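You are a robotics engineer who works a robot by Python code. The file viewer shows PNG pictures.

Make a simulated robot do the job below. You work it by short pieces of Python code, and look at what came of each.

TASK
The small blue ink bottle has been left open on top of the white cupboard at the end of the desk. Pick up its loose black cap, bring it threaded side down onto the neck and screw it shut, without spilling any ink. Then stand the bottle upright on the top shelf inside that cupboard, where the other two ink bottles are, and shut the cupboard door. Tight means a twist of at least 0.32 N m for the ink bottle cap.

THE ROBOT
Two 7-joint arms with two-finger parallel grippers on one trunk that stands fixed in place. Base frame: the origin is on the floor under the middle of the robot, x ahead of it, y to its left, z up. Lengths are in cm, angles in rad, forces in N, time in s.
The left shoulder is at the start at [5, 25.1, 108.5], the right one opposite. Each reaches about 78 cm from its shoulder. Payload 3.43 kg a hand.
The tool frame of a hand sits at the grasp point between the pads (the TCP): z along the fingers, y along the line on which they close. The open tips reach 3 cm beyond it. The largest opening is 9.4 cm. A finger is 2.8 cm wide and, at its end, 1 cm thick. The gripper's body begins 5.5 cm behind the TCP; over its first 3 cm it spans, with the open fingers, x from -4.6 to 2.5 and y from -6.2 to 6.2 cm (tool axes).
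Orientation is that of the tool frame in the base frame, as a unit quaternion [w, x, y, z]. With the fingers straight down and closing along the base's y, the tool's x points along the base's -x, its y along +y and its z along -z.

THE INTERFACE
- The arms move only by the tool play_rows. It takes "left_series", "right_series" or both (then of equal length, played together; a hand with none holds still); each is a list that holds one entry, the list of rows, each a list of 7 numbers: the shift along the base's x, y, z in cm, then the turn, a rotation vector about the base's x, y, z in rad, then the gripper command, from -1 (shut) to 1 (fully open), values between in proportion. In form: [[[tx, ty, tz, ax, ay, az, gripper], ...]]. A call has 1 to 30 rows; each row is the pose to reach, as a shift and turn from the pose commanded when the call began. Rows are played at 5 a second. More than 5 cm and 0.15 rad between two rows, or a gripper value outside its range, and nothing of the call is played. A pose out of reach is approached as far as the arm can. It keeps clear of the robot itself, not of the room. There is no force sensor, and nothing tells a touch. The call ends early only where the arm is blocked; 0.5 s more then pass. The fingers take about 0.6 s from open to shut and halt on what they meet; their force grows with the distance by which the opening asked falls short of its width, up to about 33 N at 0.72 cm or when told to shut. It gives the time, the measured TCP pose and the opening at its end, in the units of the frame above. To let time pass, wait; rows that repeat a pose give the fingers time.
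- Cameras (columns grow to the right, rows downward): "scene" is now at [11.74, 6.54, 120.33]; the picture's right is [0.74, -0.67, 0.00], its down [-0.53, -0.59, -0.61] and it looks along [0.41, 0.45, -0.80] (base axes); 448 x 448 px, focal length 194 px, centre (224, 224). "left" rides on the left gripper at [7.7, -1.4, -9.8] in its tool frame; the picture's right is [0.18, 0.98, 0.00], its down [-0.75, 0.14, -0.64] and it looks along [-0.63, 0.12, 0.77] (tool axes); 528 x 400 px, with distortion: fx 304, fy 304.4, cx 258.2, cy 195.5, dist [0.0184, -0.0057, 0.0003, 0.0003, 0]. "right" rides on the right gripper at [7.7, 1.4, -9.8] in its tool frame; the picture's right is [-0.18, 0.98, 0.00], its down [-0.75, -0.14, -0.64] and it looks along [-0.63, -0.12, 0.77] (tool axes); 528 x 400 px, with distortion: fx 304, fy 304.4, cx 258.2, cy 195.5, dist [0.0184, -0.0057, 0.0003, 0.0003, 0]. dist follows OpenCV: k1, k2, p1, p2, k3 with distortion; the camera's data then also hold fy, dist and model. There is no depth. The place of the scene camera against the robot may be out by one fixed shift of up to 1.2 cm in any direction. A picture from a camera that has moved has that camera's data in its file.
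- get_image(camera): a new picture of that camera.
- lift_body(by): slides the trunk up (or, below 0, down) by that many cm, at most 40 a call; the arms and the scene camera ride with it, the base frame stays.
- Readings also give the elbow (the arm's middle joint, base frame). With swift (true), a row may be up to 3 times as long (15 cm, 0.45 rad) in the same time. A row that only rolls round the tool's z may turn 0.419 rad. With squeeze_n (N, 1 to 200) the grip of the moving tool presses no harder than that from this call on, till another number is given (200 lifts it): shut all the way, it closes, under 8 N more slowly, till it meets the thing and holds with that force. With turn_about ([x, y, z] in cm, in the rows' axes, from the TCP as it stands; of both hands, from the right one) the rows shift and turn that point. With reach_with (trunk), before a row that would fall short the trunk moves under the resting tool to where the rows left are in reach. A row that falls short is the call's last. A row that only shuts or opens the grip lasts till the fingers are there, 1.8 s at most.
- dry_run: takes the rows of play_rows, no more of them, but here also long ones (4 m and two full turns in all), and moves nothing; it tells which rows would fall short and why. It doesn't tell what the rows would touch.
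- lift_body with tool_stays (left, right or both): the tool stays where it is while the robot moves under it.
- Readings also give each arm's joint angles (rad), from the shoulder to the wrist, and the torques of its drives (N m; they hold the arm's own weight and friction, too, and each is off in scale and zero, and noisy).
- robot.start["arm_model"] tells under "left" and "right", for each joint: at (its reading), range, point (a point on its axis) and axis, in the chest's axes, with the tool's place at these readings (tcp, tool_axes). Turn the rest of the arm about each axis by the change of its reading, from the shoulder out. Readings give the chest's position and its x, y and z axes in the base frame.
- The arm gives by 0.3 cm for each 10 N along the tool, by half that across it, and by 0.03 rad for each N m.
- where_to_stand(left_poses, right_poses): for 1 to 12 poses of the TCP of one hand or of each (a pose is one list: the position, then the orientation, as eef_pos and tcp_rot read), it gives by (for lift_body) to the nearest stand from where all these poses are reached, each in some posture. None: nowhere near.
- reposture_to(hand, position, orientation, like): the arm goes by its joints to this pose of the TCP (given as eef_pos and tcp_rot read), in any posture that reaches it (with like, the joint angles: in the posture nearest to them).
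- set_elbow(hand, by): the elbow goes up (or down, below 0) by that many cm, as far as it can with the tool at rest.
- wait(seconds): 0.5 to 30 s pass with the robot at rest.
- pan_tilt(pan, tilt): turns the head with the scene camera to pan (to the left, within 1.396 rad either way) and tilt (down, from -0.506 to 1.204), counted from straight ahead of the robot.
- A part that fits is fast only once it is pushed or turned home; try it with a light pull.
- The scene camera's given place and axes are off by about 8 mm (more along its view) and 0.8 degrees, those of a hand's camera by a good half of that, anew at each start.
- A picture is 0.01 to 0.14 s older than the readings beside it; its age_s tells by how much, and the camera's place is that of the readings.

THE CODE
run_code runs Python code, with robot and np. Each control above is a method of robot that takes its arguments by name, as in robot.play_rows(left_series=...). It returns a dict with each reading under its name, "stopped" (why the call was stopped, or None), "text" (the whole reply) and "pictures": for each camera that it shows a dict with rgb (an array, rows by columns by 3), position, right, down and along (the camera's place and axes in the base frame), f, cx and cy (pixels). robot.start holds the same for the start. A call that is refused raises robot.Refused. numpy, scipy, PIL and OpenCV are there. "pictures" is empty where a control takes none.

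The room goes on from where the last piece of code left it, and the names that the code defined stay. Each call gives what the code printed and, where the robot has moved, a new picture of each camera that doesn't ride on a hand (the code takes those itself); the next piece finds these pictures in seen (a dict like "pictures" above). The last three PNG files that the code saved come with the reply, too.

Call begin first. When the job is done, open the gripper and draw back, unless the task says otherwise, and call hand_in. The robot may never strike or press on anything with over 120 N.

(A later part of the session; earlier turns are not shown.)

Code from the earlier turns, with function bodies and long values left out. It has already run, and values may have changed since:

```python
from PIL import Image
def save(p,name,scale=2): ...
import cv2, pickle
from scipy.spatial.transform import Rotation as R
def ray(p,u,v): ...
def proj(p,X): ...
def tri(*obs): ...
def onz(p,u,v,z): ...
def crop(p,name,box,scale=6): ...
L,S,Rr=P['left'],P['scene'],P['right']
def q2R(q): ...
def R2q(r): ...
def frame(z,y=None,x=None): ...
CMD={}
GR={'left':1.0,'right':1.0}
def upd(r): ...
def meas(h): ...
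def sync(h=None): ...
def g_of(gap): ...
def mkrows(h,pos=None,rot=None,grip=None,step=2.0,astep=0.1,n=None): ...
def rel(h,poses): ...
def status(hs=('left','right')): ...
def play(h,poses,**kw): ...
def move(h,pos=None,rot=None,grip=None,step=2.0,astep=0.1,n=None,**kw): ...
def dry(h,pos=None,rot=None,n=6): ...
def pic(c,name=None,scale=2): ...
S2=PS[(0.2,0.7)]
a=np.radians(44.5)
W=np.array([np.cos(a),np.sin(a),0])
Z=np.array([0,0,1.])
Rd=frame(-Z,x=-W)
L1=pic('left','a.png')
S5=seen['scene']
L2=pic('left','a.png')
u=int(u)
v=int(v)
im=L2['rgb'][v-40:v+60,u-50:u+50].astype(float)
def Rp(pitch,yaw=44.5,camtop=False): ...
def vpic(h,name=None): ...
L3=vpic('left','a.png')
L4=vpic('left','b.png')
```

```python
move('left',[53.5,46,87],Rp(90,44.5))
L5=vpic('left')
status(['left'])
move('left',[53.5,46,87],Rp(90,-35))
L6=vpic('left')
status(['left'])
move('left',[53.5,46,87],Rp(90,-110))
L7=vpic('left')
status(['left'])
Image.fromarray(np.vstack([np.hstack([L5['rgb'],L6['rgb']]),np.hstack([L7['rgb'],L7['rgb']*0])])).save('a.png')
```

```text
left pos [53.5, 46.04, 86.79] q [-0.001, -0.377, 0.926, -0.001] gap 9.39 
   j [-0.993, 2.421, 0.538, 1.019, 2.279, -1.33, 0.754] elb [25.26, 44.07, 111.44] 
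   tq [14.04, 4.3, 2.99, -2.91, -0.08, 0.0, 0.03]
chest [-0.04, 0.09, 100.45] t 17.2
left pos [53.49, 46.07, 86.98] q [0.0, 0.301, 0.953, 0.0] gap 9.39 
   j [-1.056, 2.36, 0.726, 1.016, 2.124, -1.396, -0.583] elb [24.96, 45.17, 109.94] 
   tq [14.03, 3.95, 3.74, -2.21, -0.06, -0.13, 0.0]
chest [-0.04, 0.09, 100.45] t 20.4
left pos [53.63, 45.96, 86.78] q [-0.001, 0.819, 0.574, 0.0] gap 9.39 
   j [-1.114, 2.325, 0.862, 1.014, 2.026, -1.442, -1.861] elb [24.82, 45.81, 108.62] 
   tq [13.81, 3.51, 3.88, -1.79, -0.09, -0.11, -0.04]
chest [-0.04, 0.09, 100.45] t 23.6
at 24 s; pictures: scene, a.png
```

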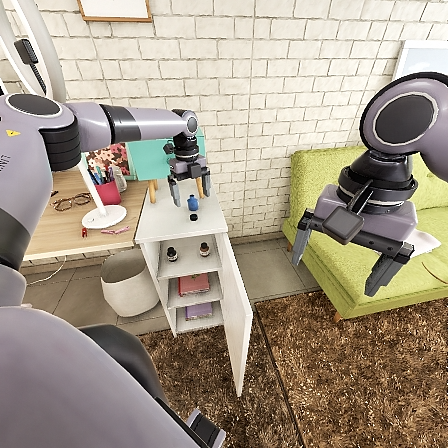

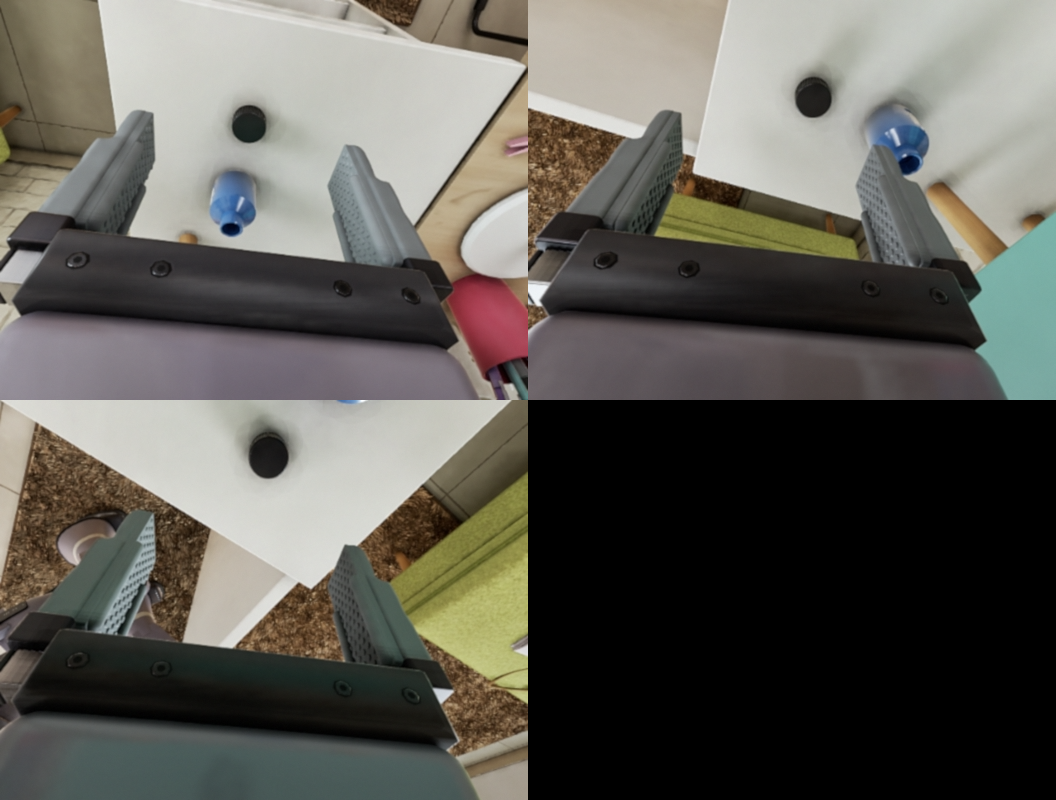

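```python
from scipy.optimize import least_squares
def corr(p,c):
    M=np.stack([p['right'],p['down'],p['along']],1)
    u_,s_,vt=np.linalg.svd(M);M=u_@vt
    q=dict(p);q['position']=np.array(p['position'])+M@c[:3]
    M2=M@R.from_rotvec(c[3:6]).as_matrix()
    q['right'],q['down'],q['along']=M2[:,0],M2[:,1],M2[:,2];return q
TH=np.linspace(0,2*np.pi,24,endpoint=False);NN=np.stack([np.cos(TH),np.sin(TH)],1)
def dark_contour(p,uv,half=32,thr=None):
    u,v=int(uv[0]),int(uv[1]);u0=max(0,u-half);v0=max(0,v-half)
    g=p['rgb'][v0:v+half,u0:u+half].astype(np.float32).mean(2)
    s=6;G=cv2.resize(g,None,fx=s,fy=s,interpolation=cv2.INTER_CUBIC)
    if thr is None: thr=105
    m=(G<thr).astype(np.uint8)
    n,lab=cv2.connectedComponents(m)
    l=lab[int((uv[1]-v0)*s),int((uv[0]-u0)*s)]
    cs,_=cv2.findContours((lab==l).astype(np.uint8),cv2.RETR_EXTERNAL,cv2.CHAIN_APPROX_NONE)
    c=max(cs,key=len)[:,0,:].astype(float)
    return (c+0.5)/s+[u0,v0]   # pixel-edge convention
PH=np.linspace(0,2*np.pi,72,endpoint=False);CIRC=np.stack([np.cos(PH),np.sin(PH),0*PH],1)
def cyl(c,r,h): return np.vstack([np.array(c)+CIRC*r,np.array(c)+CIRC*r+[0,0,h]])
views=[L,L1,L2,L3,L4,L5,L6,L7]
sup=[]
for p in views:
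    uv=proj(p,[55.5,47.6,75.2])[0]
    c=dark_contour(p,uv)
    sup.append((c@NN.T).max(0));print(uv.round(1),c.min(0).round(1),c.max(0).round(1))
# corner crops
cr=[]
for p in views:
    row=[]
    for X in ([58.0,35,74.5],[37.3,56,74.5],[61,52.3,80.5]):
        u,v=proj(p,X)[0];u=int(round(u));v=int(round(v))
        im=Image.fromarray(p['rgb']).crop((u-15,v-15,u+15,v+15)).resize((180,180),Image.BICUBIC)
        row.append(np.array(im));print((u-15,v-15),end=' ')
    print();cr.append(np.vstack(row))
Image.fromarray(np.hstack(cr)).save('a.png')
def res(x):
    out=[]
    for p,s in zip(views,sup):
        q=corr(p,x[:6]);out.append((proj(q,cyl(x[6:9],x[9],x[10]))@NN.T).max(0)-s)
    out.append(x[:3]/0.4*2);out.append(x[3:6]/0.007*2)
    return np.concatenate(out)
f=least_squares(res,[0,0,0,0,0,0,55.5,47.6,74.5,1.3,1.5]);print(f.x.round(4),np.sqrt(np.mean(f.fun**2)))
print(f.fun[:192].reshape(8,24).std(1).round(2))
```

```text
[313. 202.] [304.6 193.2] [321.2 209.4]
[234.7 180.5] [222.6 170.6] [249.2 197.6]
[236.  180.4] [217.4 164.4] [254.6 202.6]
[250.3  94.8] [232.1  82.9] [271.1 121.4]
[193.  111.3] [175.8  96.9] [214.6 132.8]
[249.3 119.2] [231.8 105.1] [267.1 143.1]
[290.2  99.1] [267.1  75.4] [304.9 117.6]
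[284.2  55.6] [252.1  25.8] [288.9  78.4]
(222, 185) (398, 92) (320, 236) 
(104, 76) (425, 131) (202, 251) 
(44, 27) (520, 115) (197, 286) 
(6, -85) (606, 49) (211, 184) 
(-19, 45) (571, -150) (206, 199) 
(73, -43) (518, 51) (211, 219) 
(154, 161) (313, -475) (378, 161) 
(310, 175) (-69, -66) (399, -66) 
[ 6.00400e-01  3.71000e-02 -6.94800e-01  1.10000e-03 -1.00000e-03
 -3.00000e-04  5.51517e+01  4.81342e+01  7.47737e+01  1.36260e+00
  1.16130e+00] 0.9063718240614808
[0.25 0.69 0.57 0.79 0.74 0.49 1.04 1.36]
at 24 s; pictures: a.png
```

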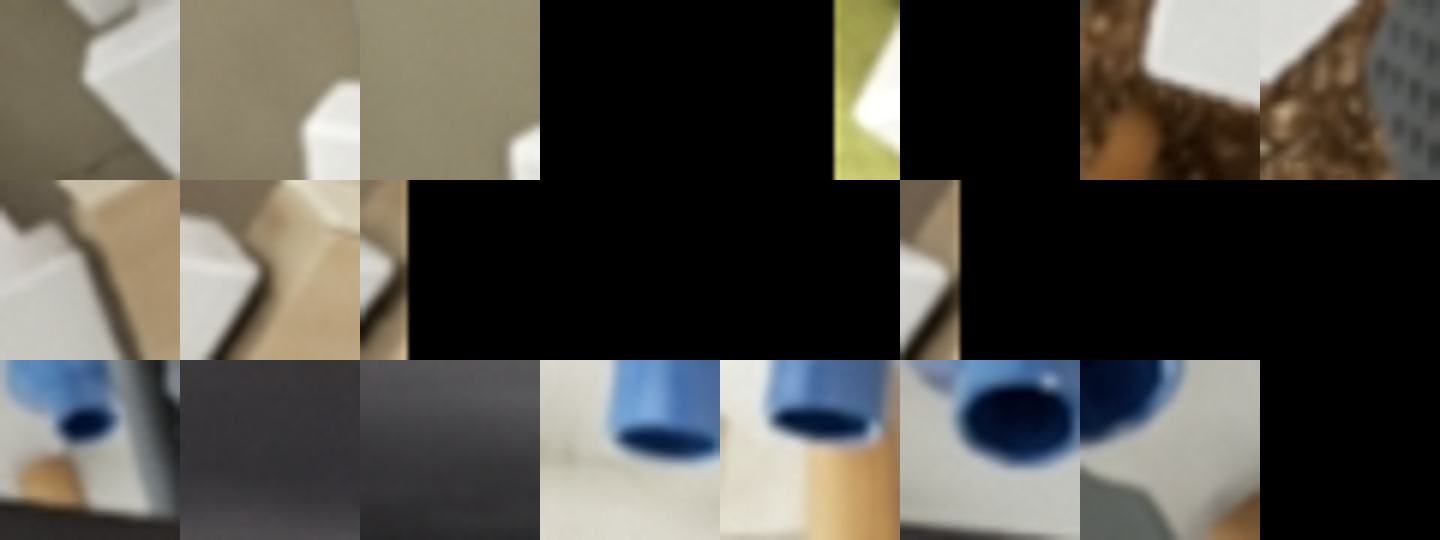

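```python
sup=[]
for p in views:
    uv=proj(corr(p,f.x[:6]),f.x[6:9]+[0,0,0.6])[0]
    c=dark_contour(p,uv,half=40,thr=95)
    sup.append((c@NN.T).max(0))
PTS={'cR':([58,35.5,74.7],[(0,236.2,197.3),(1,124.3,97.7),(2,68.8,51.3),(4,3.2,64.3),(6,164.8,173),(7,309.5,189)]),
'cL':([37,56,74.7],[(0,411.3,103.7),(1,438.5,146),(2,525.7,129.3),(5,526.2,66.8)]),
'neck':([60,52.5,81],[(0,334.3,246.7),(3,232,197.3),(4,223,209.5),(5,230.8,229),(6,381,162.5)])}
def res(x):
    out=[];qs=[corr(p,x[:6]) for p in views]
    for i,q in enumerate(qs): q['position']=q['position']+x[20+3*i:23+3*i]
    for q,s in zip(qs,sup):
        out.append(0.4*((proj(q,cyl(x[6:9],x[9],x[10]))@NN.T).max(0)-s))
    for k,(n,(X0,obs)) in enumerate(PTS.items()):
        X=x[11+3*k:14+3*k]
        for i,u,v in obs: out.append(proj(qs[i],X)[0]-[u,v])
    out.append(x[:3]/0.4*0.6);out.append(x[3:6]/0.007*0.6);out.append(x[20:]/0.05*0.6)
    out.append([(x[13]-x[8])*10,(x[16]-x[8])*10])
    return np.concatenate(out)
x0=np.r_[f.x,np.concatenate([v[0] for v in PTS.values()]),np.zeros(24)]
f2=least_squares(res,x0);x=f2.x
print('cam',x[:6].round(4),'cap',x[6:11].round(2));print(x[11:20].reshape(3,3).round(2));print(x[20:].reshape(-1,3).round(2))
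print((f2.fun[:192].reshape(8,24)/0.4).std(1).round(2),f2.fun[192:222].round(1))
cov=np.linalg.inv(f2.jac.T@f2.jac)*0.36;print(np.sqrt(np.diag(cov))[:20].round(3))
CAL={'left':x[:6].copy()}
```

```text
cam [ 0.6228  0.0844 -0.9101  0.0032 -0.0013  0.0049] cap [55.18 48.17 74.62  1.35  1.21]
[[57.42 35.4  74.62]
 [36.54 56.33 74.58]
 [60.18 52.71 80.27]]
[[ 0.04 -0.01  0.  ]
 [-0.02 -0.06 -0.05]
 [-0.05  0.03  0.05]
 [ 0.04 -0.06 -0.01]
 [-0.02  0.03  0.01]
 [ 0.04  0.06  0.01]
 [-0.02  0.03  0.  ]
 [-0.   -0.01 -0.02]]
[0.18 0.27 0.19 0.43 0.56 0.31 0.58 0.75] [ 0.5  1.1  0.6 -1.1  0.2  0.1 -0.6  0.4  0.1 -0.4  0.8 -0.3 -0.5  0.2
 -0.3  0.3  0.7 -0.1 -0.1  0.2 -0.2 -0.4  0.1  0.1  0.4 -0.5  0.6 -0.1
 -0.1  1. ]
[0.075 0.106 0.11  0.002 0.002 0.003 0.034 0.036 0.118 0.017 0.058 0.053
 0.06  0.124 0.08  0.092 0.124 0.076 0.066 0.121]
at 24 s; pictures: none, as the robot has not moved
```

```python
def cam(p,h='left'): return corr(p,CAL[h])
p=L5;t,r=p['tcp']
tips=np.array([[sx*1.4,sy*4.7,3.0] for sy in(-1,1) for sx in (1,-1)])
print(proj(p,t+r.apply(tips)).round(1));print(proj(cam(p),t+r.apply(tips)).round(1))
from PIL import ImageDraw
def overlay(p,q,curves,box,scale=6,pts=None,gamma=1.0):
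    a=(255*(p['rgb']/255.)**gamma).astype(np.uint8)
    im=Image.fromarray(a).crop(box).resize(((box[2]-box[0])*scale,(box[3]-box[1])*scale),Image.BICUBIC)
    d=ImageDraw.Draw(im)
    for c in curves:
        uv=(proj(q,c)-box[:2])*scale
        d.line([tuple(a) for a in uv],fill=(255,0,0),width=1)
    if pts is not None:
        for u,v in (proj(q,pts)-box[:2])*scale: d.ellipse([u-3,v-3,u+3,v+3],outline=(255,255,0))
    return im
def ring(c,r,z): 
    a=np.array([c[0],c[1],z])+CIRC*r;return np.vstack([a,a[:1]])
B=np.array([60.18,52.71]);ZT=74.6
prof=[(1.8,ZT),(1.8,ZT+3.6),(0.8,ZT+4.5),(0.8,80.27)]
ims=[]
for p in (L3,L4,L5):
    q=cam(p);u,v=proj(q,[*B,77.5])[0].astype(int)
    ims.append(np.array(overlay(p,q,[ring(B,r,z) for r,z in prof],(u-35,v-50,u+35,v+50),7)))
Image.fromarray(np.hstack(ims)).save('a.png')
overlay(L5,cam(L5),[],(100,90,400,220),4,pts=t+L5['tcp'][1].apply(tips)).save('b.png')
```

```text
[[161.2 107.5]
 [162.1 159.9]
 [361.1 142. ]
 [340.3 187.1]]
[[154.2 112.8]
 [156.1 161.8]
 [342.9 144.1]
 [325.3 186.7]]
at 24 s; pictures: a.png, b.png
```

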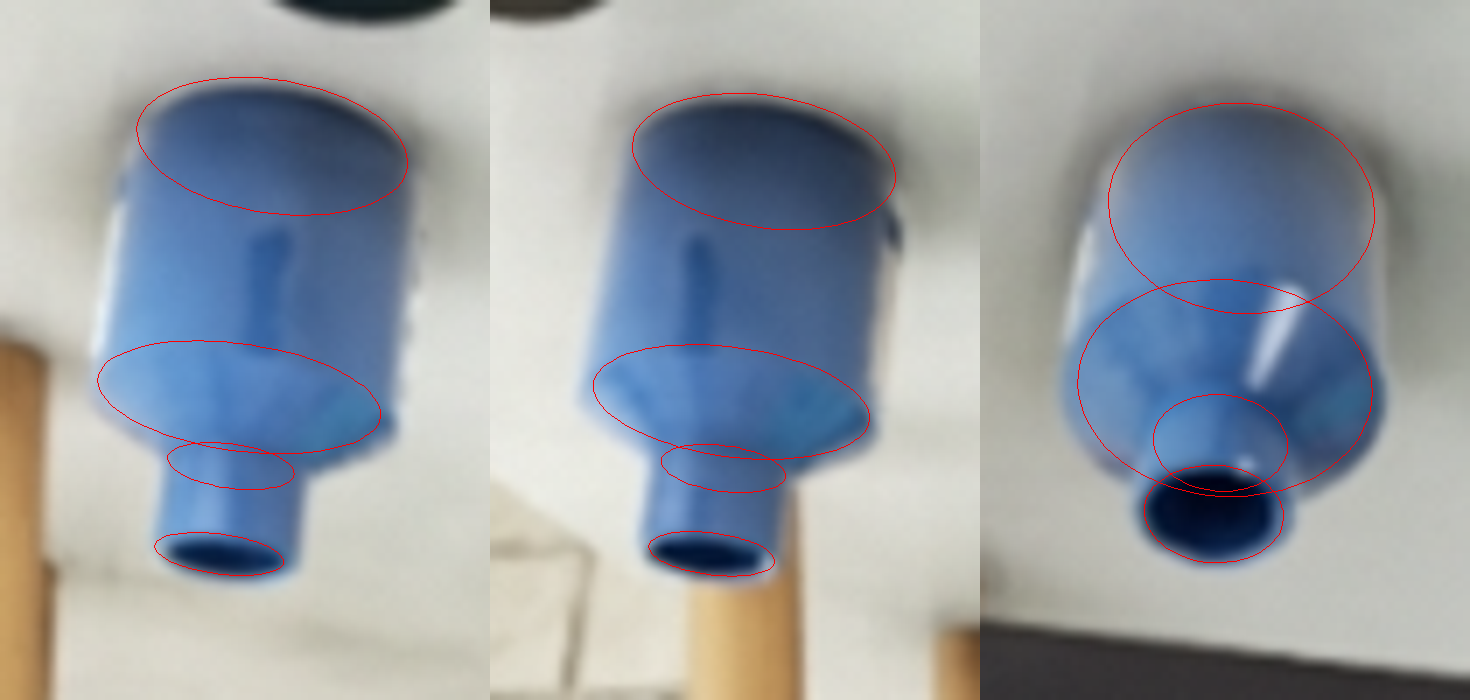

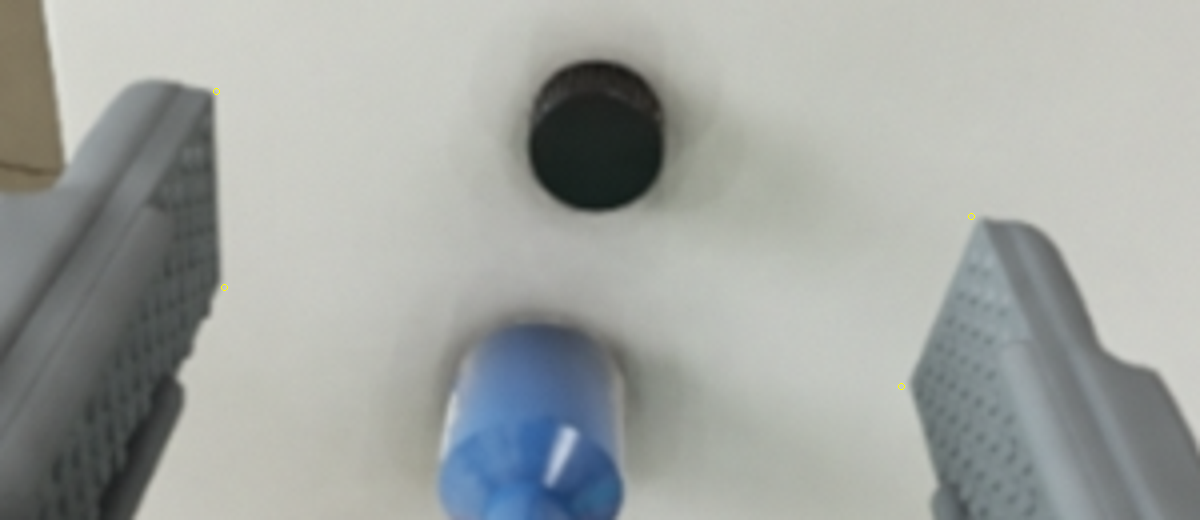

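```python
a=np.radians(45)
W=np.array([np.cos(a),np.sin(a),0]);U=np.array([np.sin(a),-np.cos(a),0])
O=np.array([57.42,35.4,0])
def cup(d,u,z): return O+W*d+U*u+Z*z
def tocup(X): X=np.array(X,float);return np.array([(X-O)@W,(X-O)@U,X[2]]).round(2)
def onplane(p,u,v,n,c):
    o,d=ray(p,u,v);return o+d*((c-o)@n)/(d@n)
print('knob',tocup(tri((S5,171,161),(S2,75,191))[0]),[tocup(onplane(S5,171,161,W,cup(d,0,0))) for d in (17,20)])
print('legR',tocup(onz(cam(L3),197.5,169,74.6)),'legL',tocup(onz(cam(L4),407,179,74.6)),'bottle',tocup([*B,0]))
move('left',[53.5,46,87],Rp(90,45))
Rg=Rp(60,45);zt=Rg.apply([0,0,1])
G=np.array([*B,74.6+2.6]);Tg=G-1.4*zt
move('left',Tg-7*zt,Rg,grip=g_of(7.0))
status(['left'])
L8=vpic('left','a.png')
q=cam(L8);prof=[(1.95,ZT),(1.95,ZT+3.6),(0.9,ZT+4.4),(0.9,80.3)]
u,v=proj(q,[*B,77.5])[0].astype(int)
overlay(L8,q,[ring(B,r,z) for r,z in prof],(u-60,v-70,u+60,v+70),6).save('b.png')
```

```text
knob [  9.41 -14.46  94.58] [array([ 17.  , -15.14,  92.06]), array([ 20.  , -15.39,  91.05])]
legR [22.79 -6.07 74.6 ] legL [ 22.86 -25.94  74.6 ] bottle [ 14.19 -10.29   0.  ]
left pos [57.26, 49.71, 84.45] q [0.235, -0.371, 0.893, 0.099] gap 7.0 
   j [-0.918, 2.428, 0.365, 1.299, 1.772, -0.831, 1.201] elb [24.51, 44.16, 112.78] 
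   tq [13.32, 4.57, 3.37, -3.5, -0.26, 0.01, -0.05]
chest [-0.05, 0.09, 100.44] t 31.1
at 31 s; pictures: scene, a.png, b.png
```

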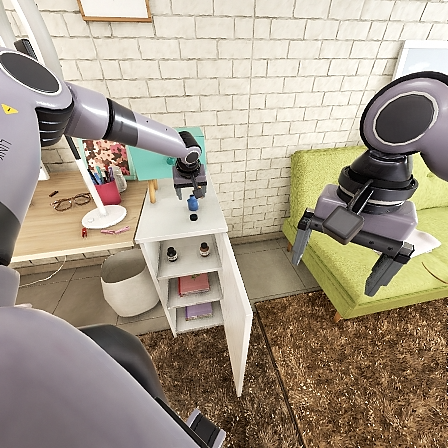

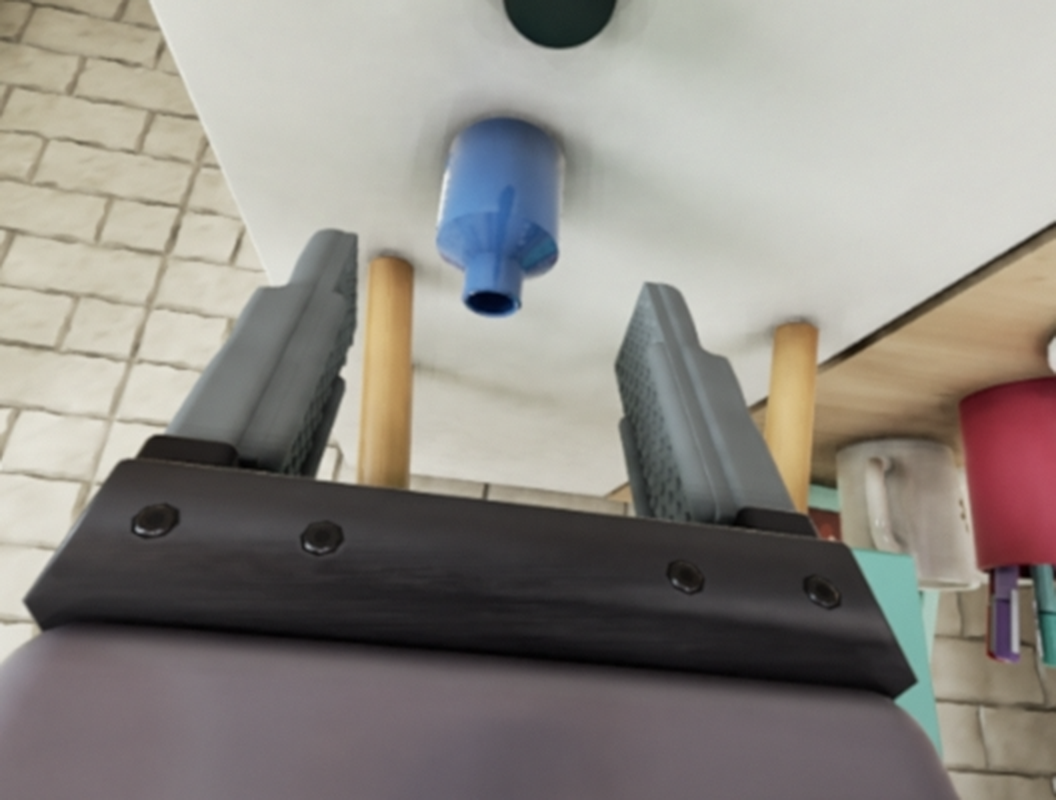

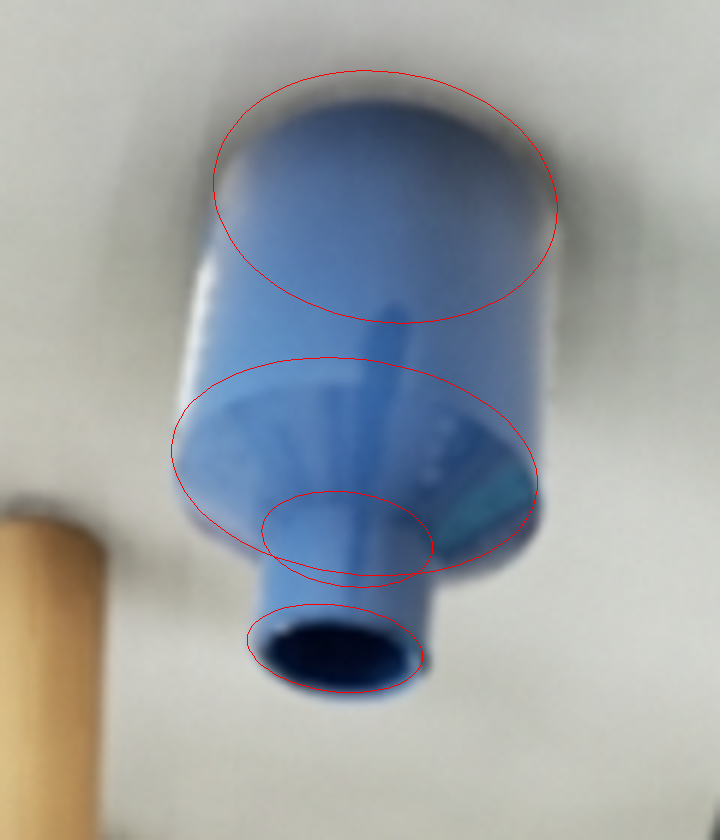

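```python
ZT=74.7
Tg=Tg+[0.03,0.03,0.15]
move('left',Tg,Rg,step=1.2)
status(['left'])
L9=vpic('left','a.png')
```

```text
left pos [59.68, 52.18, 78.41] q [0.239, -0.371, 0.892, 0.1] gap 7.0 
   j [-1.162, 2.471, 0.398, 1.068, 1.85, -0.716, 1.11] elb [27.55, 42.9, 108.33] 
   tq [14.97, 2.97, 2.36, -3.45, -0.41, 0.24, 0.05]
chest [-0.04, 0.09, 100.43] t 32.7
at 33 s; pictures: scene, a.png
```

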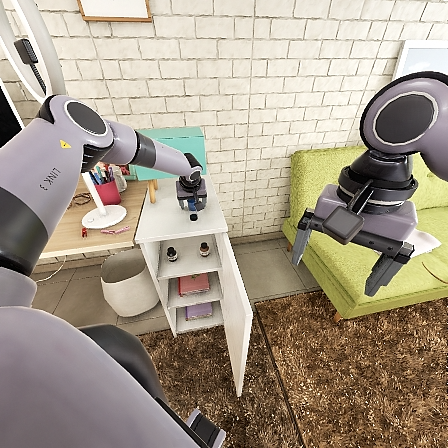

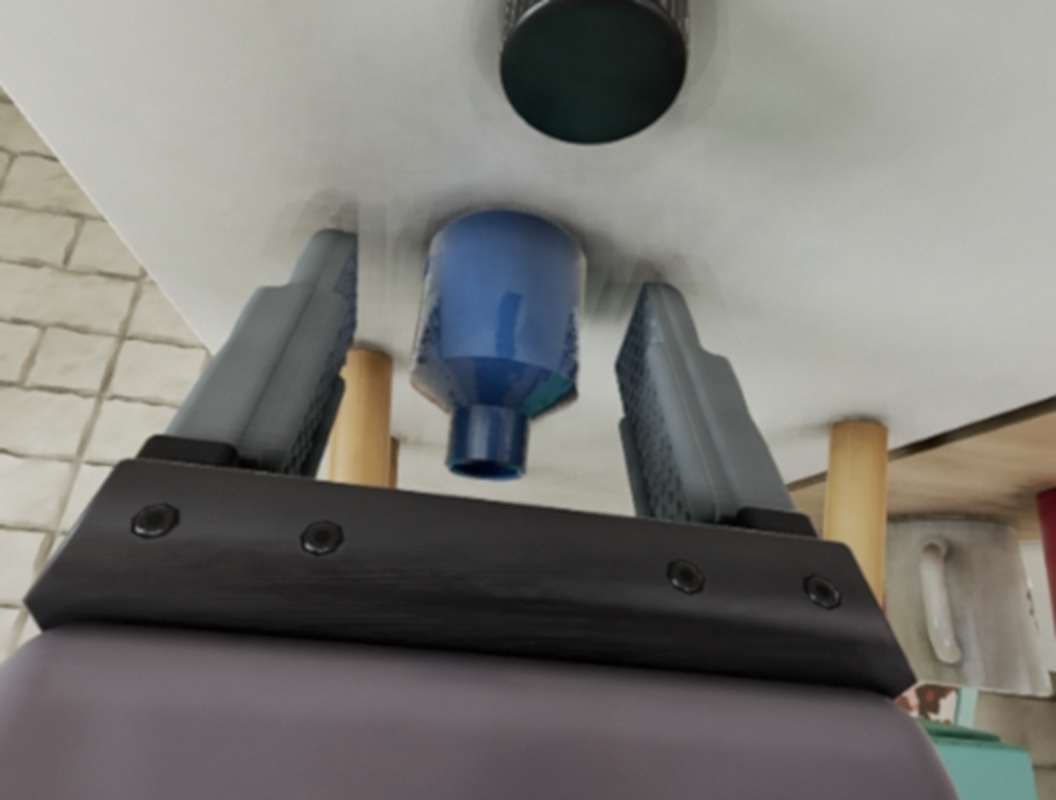

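```python
def grip(h,gaps,**kw):
    p,r=CMD[h]
    return play(h,[(p,r,g_of(g)) for g in gaps],**kw)
grip('left',[5.6,4.8],squeeze_n=7)
grip('left',[0,0,0],squeeze_n=7)
status(['left'])
grip('left',[0,0],squeeze_n=18)
status(['left'])
L10=vpic('left','a.png')
```

```text
left pos [59.68, 52.18, 78.44] q [0.24, -0.371, 0.891, 0.1] gap 3.91 
   j [-1.161, 2.47, 0.398, 1.07, 1.848, -0.716, 1.112] elb [27.6, 43.33, 108.64] 
   tq [14.5, 3.29, 2.36, -3.76, -0.3, 0.12, 0.0]
chest [-0.04, 0.09, 100.43] t 36.3
left pos [59.68, 52.18, 78.44] q [0.24, -0.371, 0.891, 0.1] gap 3.9 
   j [-1.161, 2.47, 0.398, 1.07, 1.848, -0.716, 1.112] elb [27.6, 43.33, 108.64] 
   tq [14.52, 3.31, 2.33, -3.7, -0.32, 0.12, 0.0]
chest [-0.04, 0.09, 100.43] t 37.0
at 37 s; pictures: scene, a.png
```

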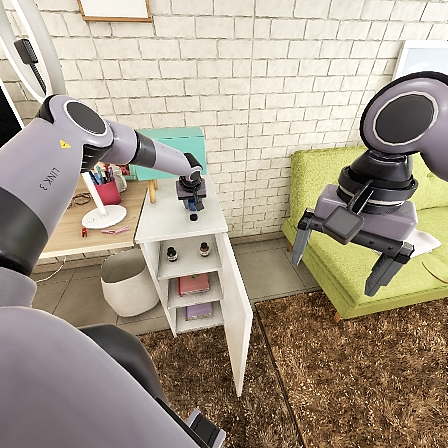

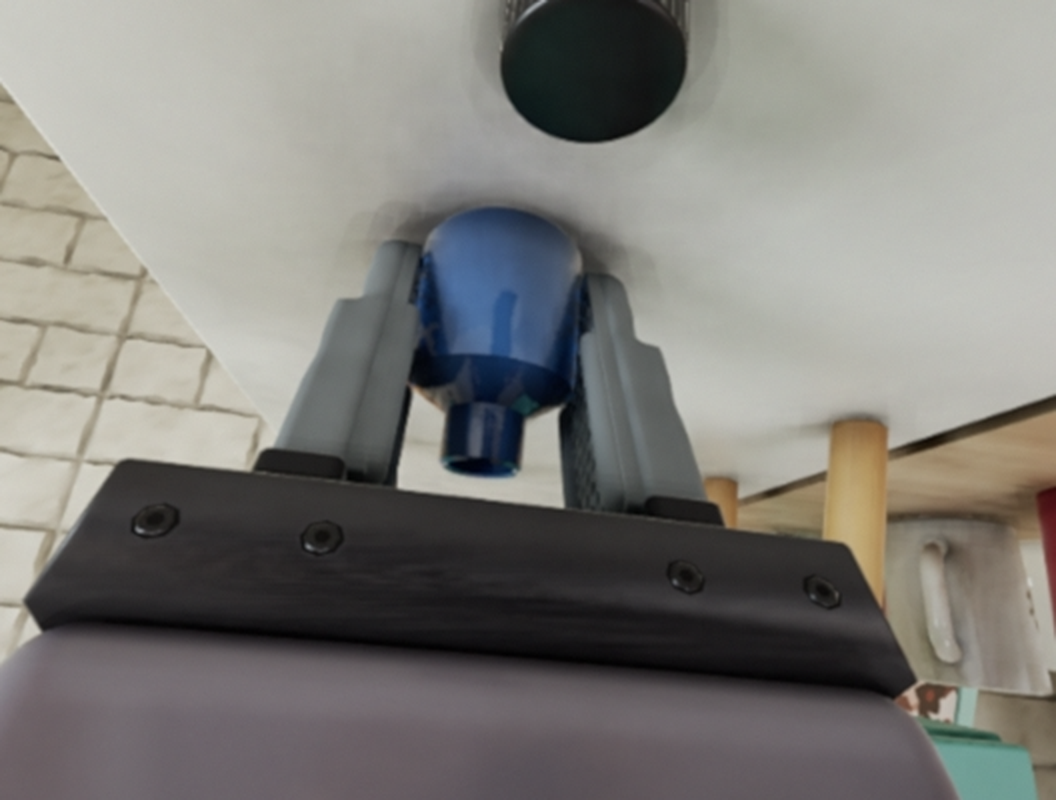

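```python
def smooth(h,pos=None,rot=None,n=10,grip=None):
    p0,r0=CMD[h];p1=p0 if pos is None else np.array(pos,float);r1=r0 if rot is None else rot
    rv=(r1*r0.inv()).as_rotvec();g=GR[h] if grip is None else grip
    s=0.5-0.5*np.cos(np.pi*np.arange(1,n+1)/n)
    return [(p0+(p1-p0)*k,R.from_rotvec(rv*k)*r0,g) for k in s]
def smove(h,pos=None,rot=None,n=10,grip=None,**kw): return play(h,smooth(h,pos,rot,n,grip),**kw)
smove('left',Tg+[0,0,2.2],n=6)
Bn=cup(4.5,-19,0)
D=np.array([Bn[0]-B[0],Bn[1]-B[1],0])
smove('left',Tg+D+[0,0,2.2],n=18)
status(['left'])
L11=vpic('left','a.png')
```

```text
left pos [46.75, 51.42, 80.6] q [0.237, -0.371, 0.893, 0.097] gap 3.9 
   j [-0.607, 2.227, 0.059, 1.763, 1.412, -0.742, 1.497] elb [16.89, 48.58, 114.04] 
   tq [10.58, 8.09, 4.16, -2.72, -0.29, -0.04, -0.04]
chest [-0.03, 0.01, 100.25] t 42.3
at 42 s; pictures: scene, a.png
```

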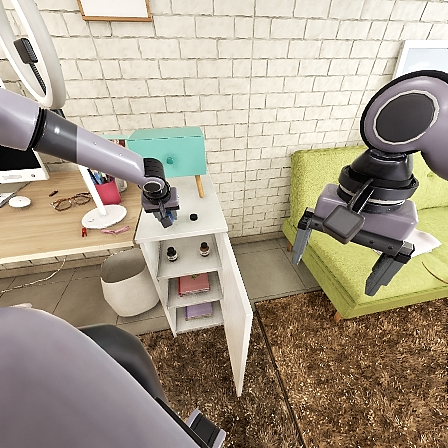

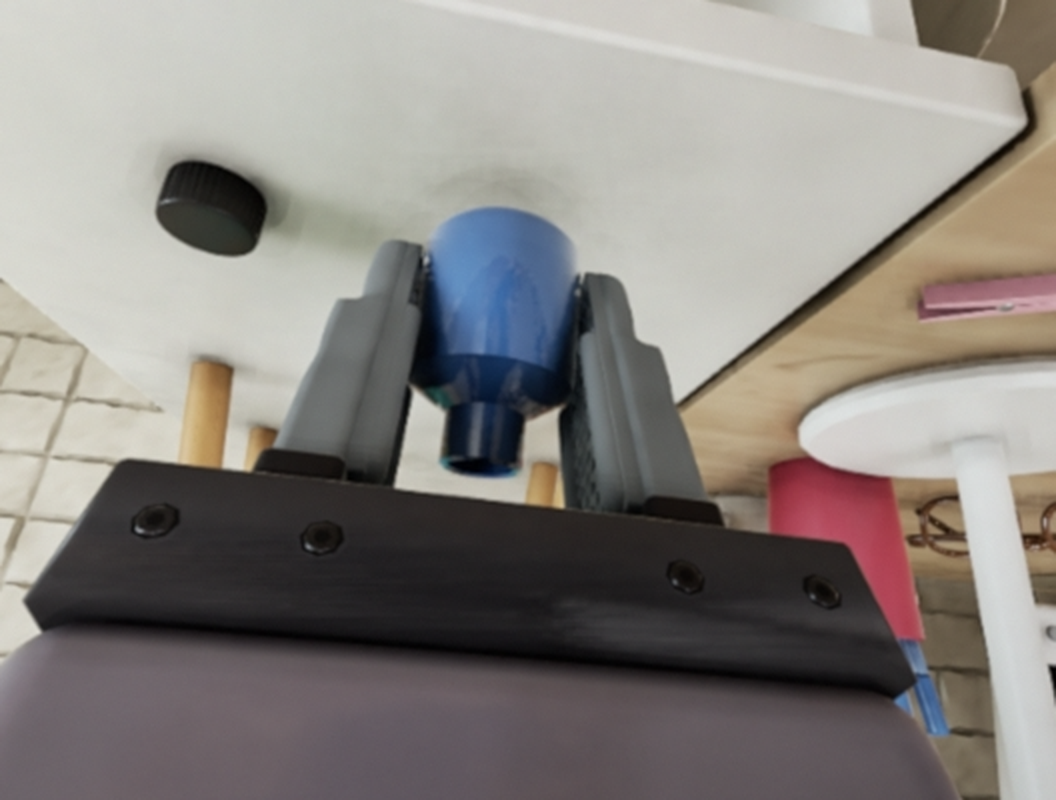

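```python
smove('left',Tg+D,n=8)
status(['left'])
grip('left',[0,0],squeeze_n=6)
grip('left',[4.4,5,6,7,7])
L12=vpic('left','a.png')
smove('left',Tg+D-7*zt,n=8)
L13=vpic('left','b.png')
status(['left'])
```

```text
left pos [46.75, 51.45, 78.36] q [0.237, -0.371, 0.893, 0.097] gap 3.9 
   j [-0.684, 2.225, 0.077, 1.751, 1.349, -0.707, 1.564] elb [18.11, 48.74, 113.05] 
   tq [10.43, 7.54, 3.43, -1.94, -0.4, -0.07, 0.03]
chest [-0.04, 0.0, 100.25] t 44.2
left pos [44.3, 48.89, 84.56] q [0.237, -0.371, 0.892, 0.099] gap 7.06 
   j [-0.398, 2.225, 0.002, 1.923, 1.424, -0.848, 1.525] elb [14.0, 48.33, 115.88] 
   tq [8.27, 8.12, 4.03, -2.21, -0.39, -0.1, 0.05]
chest [-0.05, 0.0, 100.25] t 49.1
at 49 s; pictures: scene, a.png, b.png
```

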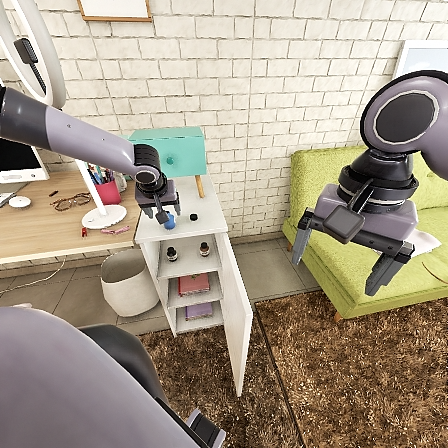

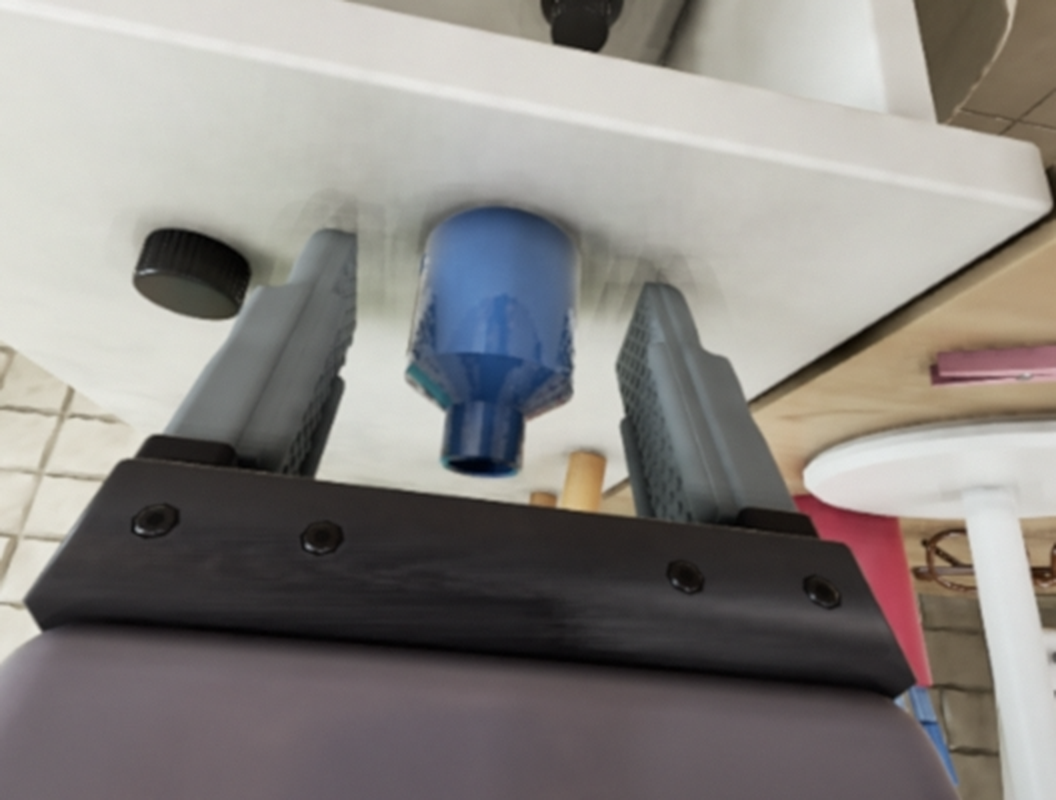

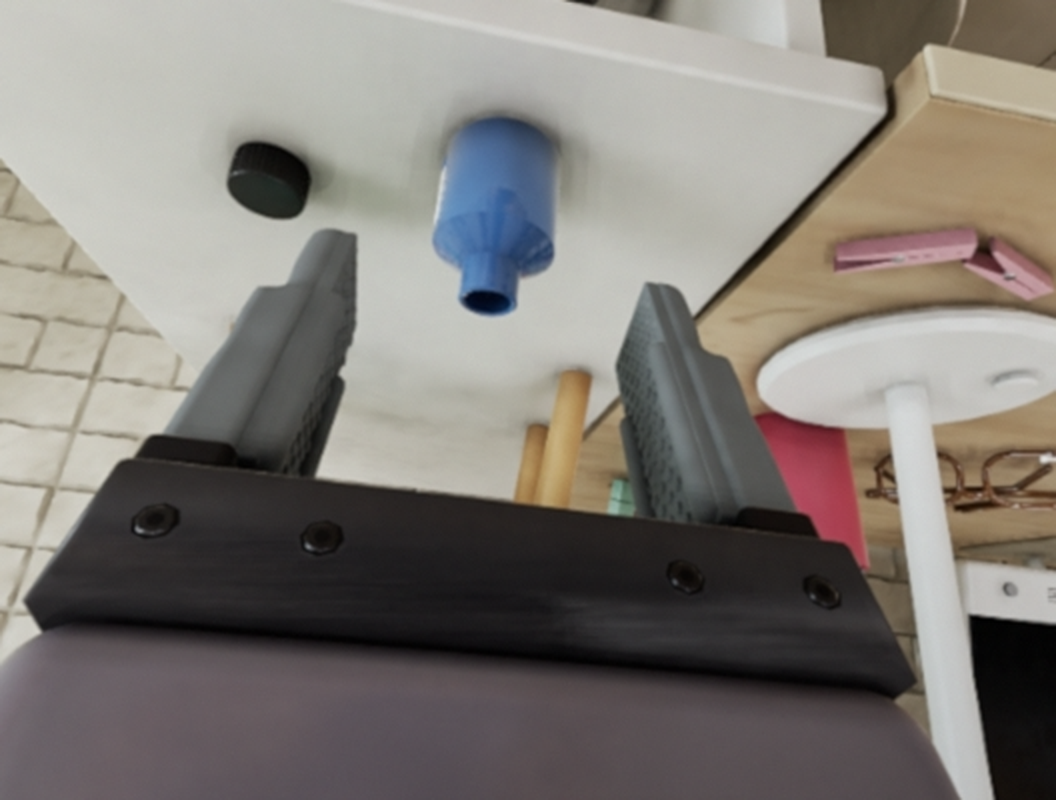

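```python
smove('left',CMD['left'][0]+[0,0,3],n=4)
Rd=Rp(90,45)
move('left',[47.2-2,52-2,87.5],Rd,grip=g_of(5.0))
L14=vpic('left')
C=np.array([55.18,48.17])
smove('left',[*C,86],Rd,n=10)
L15=vpic('left')
smove('left',[*C,80.5],Rd,n=7)
L16=vpic('left','a.png')
status(['left'])
def fitcap(ps,x0,fixed=None,half=60,h='left'):
    qs=[cam(p,h) for p in ps];sups=[]
    for p,q in zip(ps,qs):
        uv=proj(q,np.array(x0[:3])+[0,0,0.9])[0]
        sups.append((dark_contour(p,uv,half=half,thr=80)@NN.T).max(0))
    def rs(x): return np.concatenate([(proj(q,cyl(x[:3],x[3],x[4]))@NN.T).max(0)-s for q,s in zip(qs,sups)])
    f=least_squares(rs,x0);print(f.x.round(2),f.fun.std().round(2));return f.x
fitcap([L15,L16,L13,L11],[*C,74.7,1.35,1.2])
Image.fromarray(np.hstack([L14['rgb'],L15['rgb']])).save('b.png')
```

```text
left pos [55.21, 48.17, 80.4] q [-0.001, -0.382, 0.924, 0.0] gap 4.93 
   j [-1.162, 2.553, 0.291, 0.824, 2.606, -1.189, 0.565] elb [28.85, 41.15, 108.68] 
   tq [14.51, 2.89, 1.59, -4.33, -0.07, -0.03, 0.04]
chest [-0.04, 0.0, 100.23] t 56.4
[55.19 48.26 74.49  1.33  1.27] 1.21
at 56 s; pictures: scene, a.png, b.png
```

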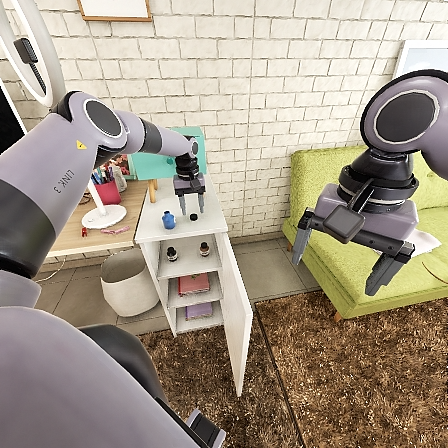

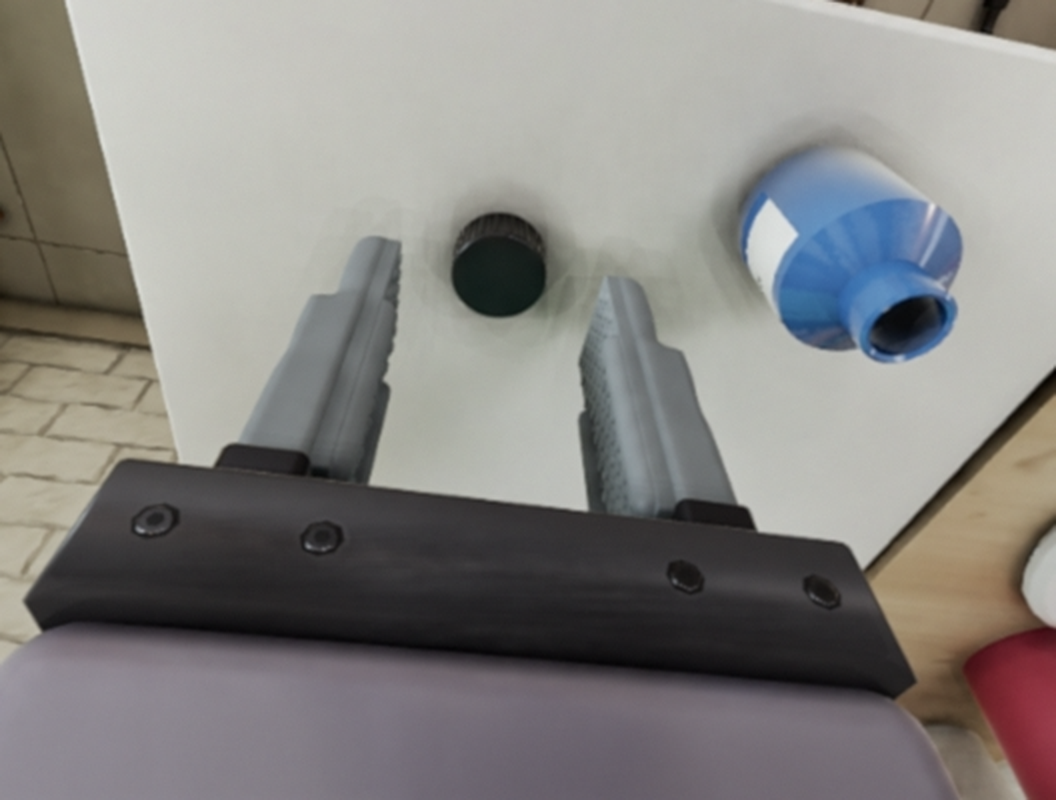

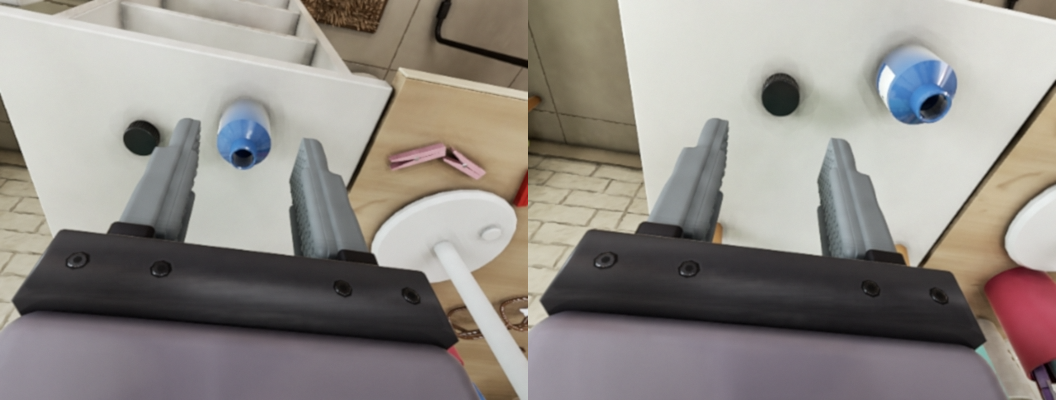

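```python
smove('left',[*C,83],Rd,n=4)
upd(robot.lift_body(by=-4,tool_stays='left'));sync()
status()
C=np.array([55.19,48.21])
smove('left',[*C,78.0],Rd,n=10)
status(['left'])
L17=vpic('left','a.png')
crop(L17,'b.png',(170,90,340,220),6)
```

```text
left pos [55.33, 47.89, 82.78] q [-0.001, -0.382, 0.924, 0.0] gap 4.93 
   j [-1.066, 2.538, 0.361, 0.803, 2.519, -1.328, 0.593] elb [27.63, 41.33, 106.98] 
   tq [14.09, 4.06, 1.83, -3.94, 0.02, -0.04, 0.01]
right pos [40.03, 4.48, 88.95] q [0.0, 0.0, 1.0, 0.0] gap 9.38 
   j [1.642, -0.023, -1.276, 1.407, -1.546, 1.871, -1.698] elb [34.56, -22.55, 99.44] 
   tq [18.09, 0.19, 5.38, -1.87, -0.15, -0.08, -0.05]
chest [0.02, -0.04, 96.74] t 59.0
left pos [55.24, 48.28, 77.94] q [-0.002, -0.382, 0.924, 0.001] gap 4.93 
   j [-1.162, 2.485, 0.469, 0.827, 2.416, -1.258, 0.627] elb [27.8, 42.81, 104.12] 
   tq [14.73, 3.47, 2.02, -3.43, 0.04, -0.05, -0.02]
chest [-0.07, -0.03, 96.45] t 61.4
at 61 s; pictures: scene, a.png, b.png
```

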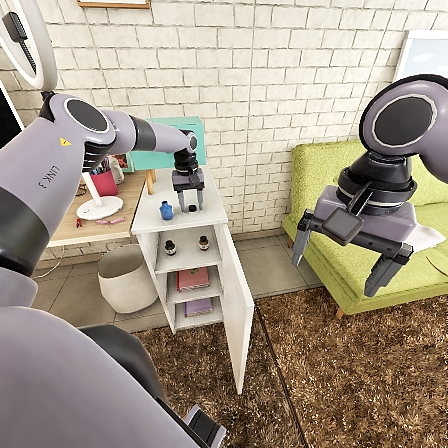

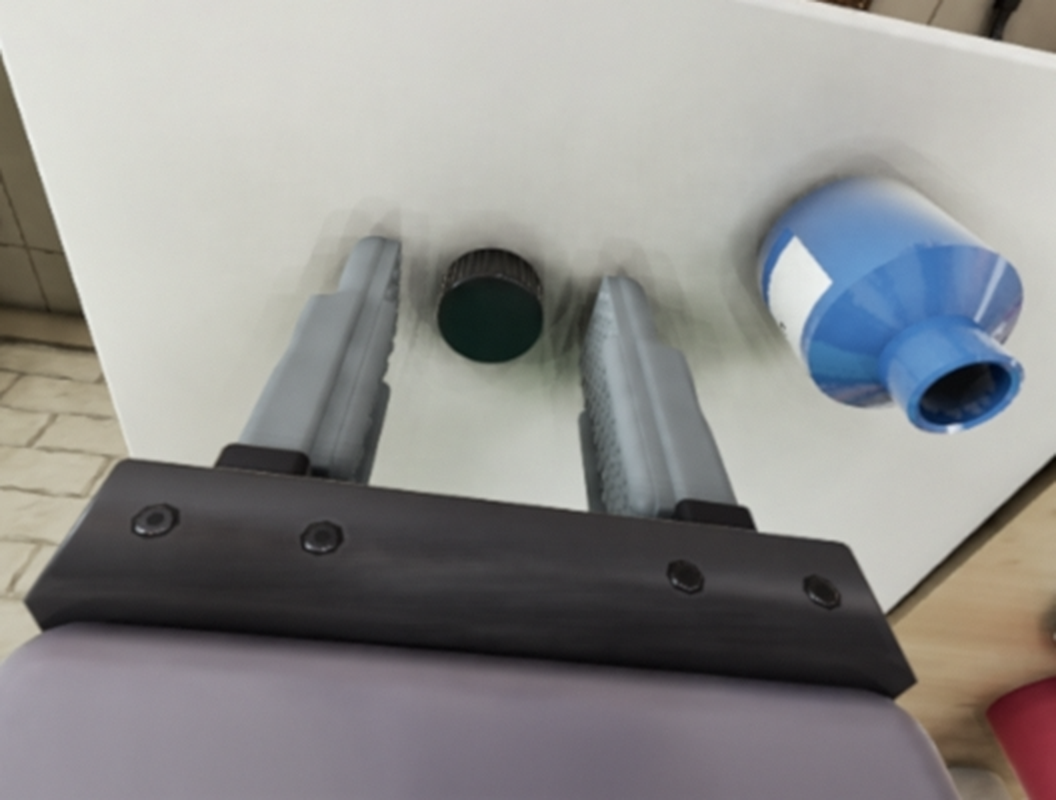

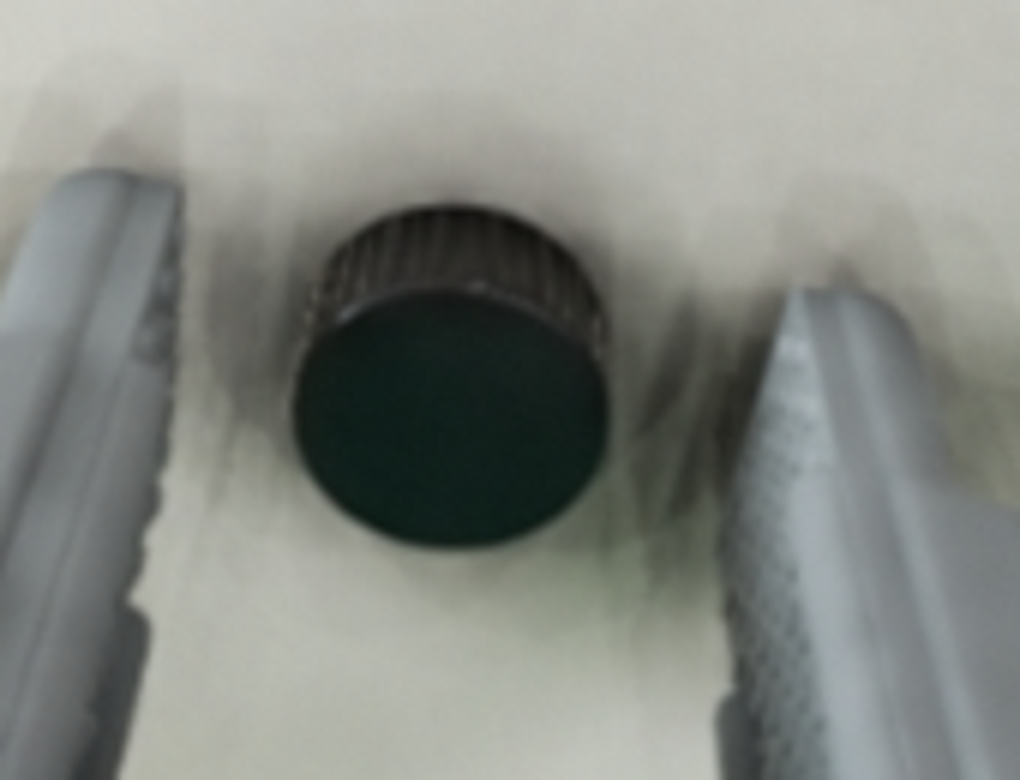

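```python
fitcap([L15,L16,L17,L13,L11],[*C,74.7,1.35,1.2],half=40)
smove('left',[C[0]-0.03,C[1]-0.04,77.85],Rd,n=3)
grip('left',[3.8,3.3],squeeze_n=7)
grip('left',[0,0,0],squeeze_n=7)
status(['left'])
grip('left',[0,0],squeeze_n=20)
status(['left'])
L18=vpic('left','a.png')
Tc=meas('left')
smove('left',CMD['left'][0]+[0,0,3],n=6)
L19=vpic('left','b.png')
status(['left'])
```

```text
[55.07 48.26 74.72  1.46  1.05] 3.28
left pos [55.1, 48.31, 77.85] q [-0.001, -0.382, 0.924, 0.0] gap 2.66 
   j [-1.166, 2.482, 0.469, 0.829, 2.416, -1.253, 0.627] elb [27.81, 42.6, 104.44] 
   tq [14.61, 3.37, 2.16, -3.69, 0.02, -0.09, 0.0]
chest [-0.07, -0.02, 96.45] t 65.2
left pos [55.1, 48.31, 77.85] q [-0.001, -0.382, 0.924, 0.0] gap 2.63 
   j [-1.166, 2.482, 0.469, 0.829, 2.416, -1.253, 0.627] elb [27.81, 42.6, 104.44] 
   tq [14.57, 3.51, 2.09, -3.74, 0.02, -0.09, -0.01]
chest [-0.07, -0.02, 96.45] t 65.9
left pos [55.2, 48.2, 80.83] q [-0.001, -0.382, 0.924, 0.0] gap 2.63 
   j [-1.121, 2.473, 0.522, 0.817, 2.363, -1.332, 0.641] elb [27.27, 42.66, 105.45] 
   tq [14.65, 3.31, 2.25, -3.76, 0.0, -0.13, -0.05]
chest [-0.13, 0.09, 96.44] t 67.4
at 67 s; pictures: scene, a.png, b.png
```

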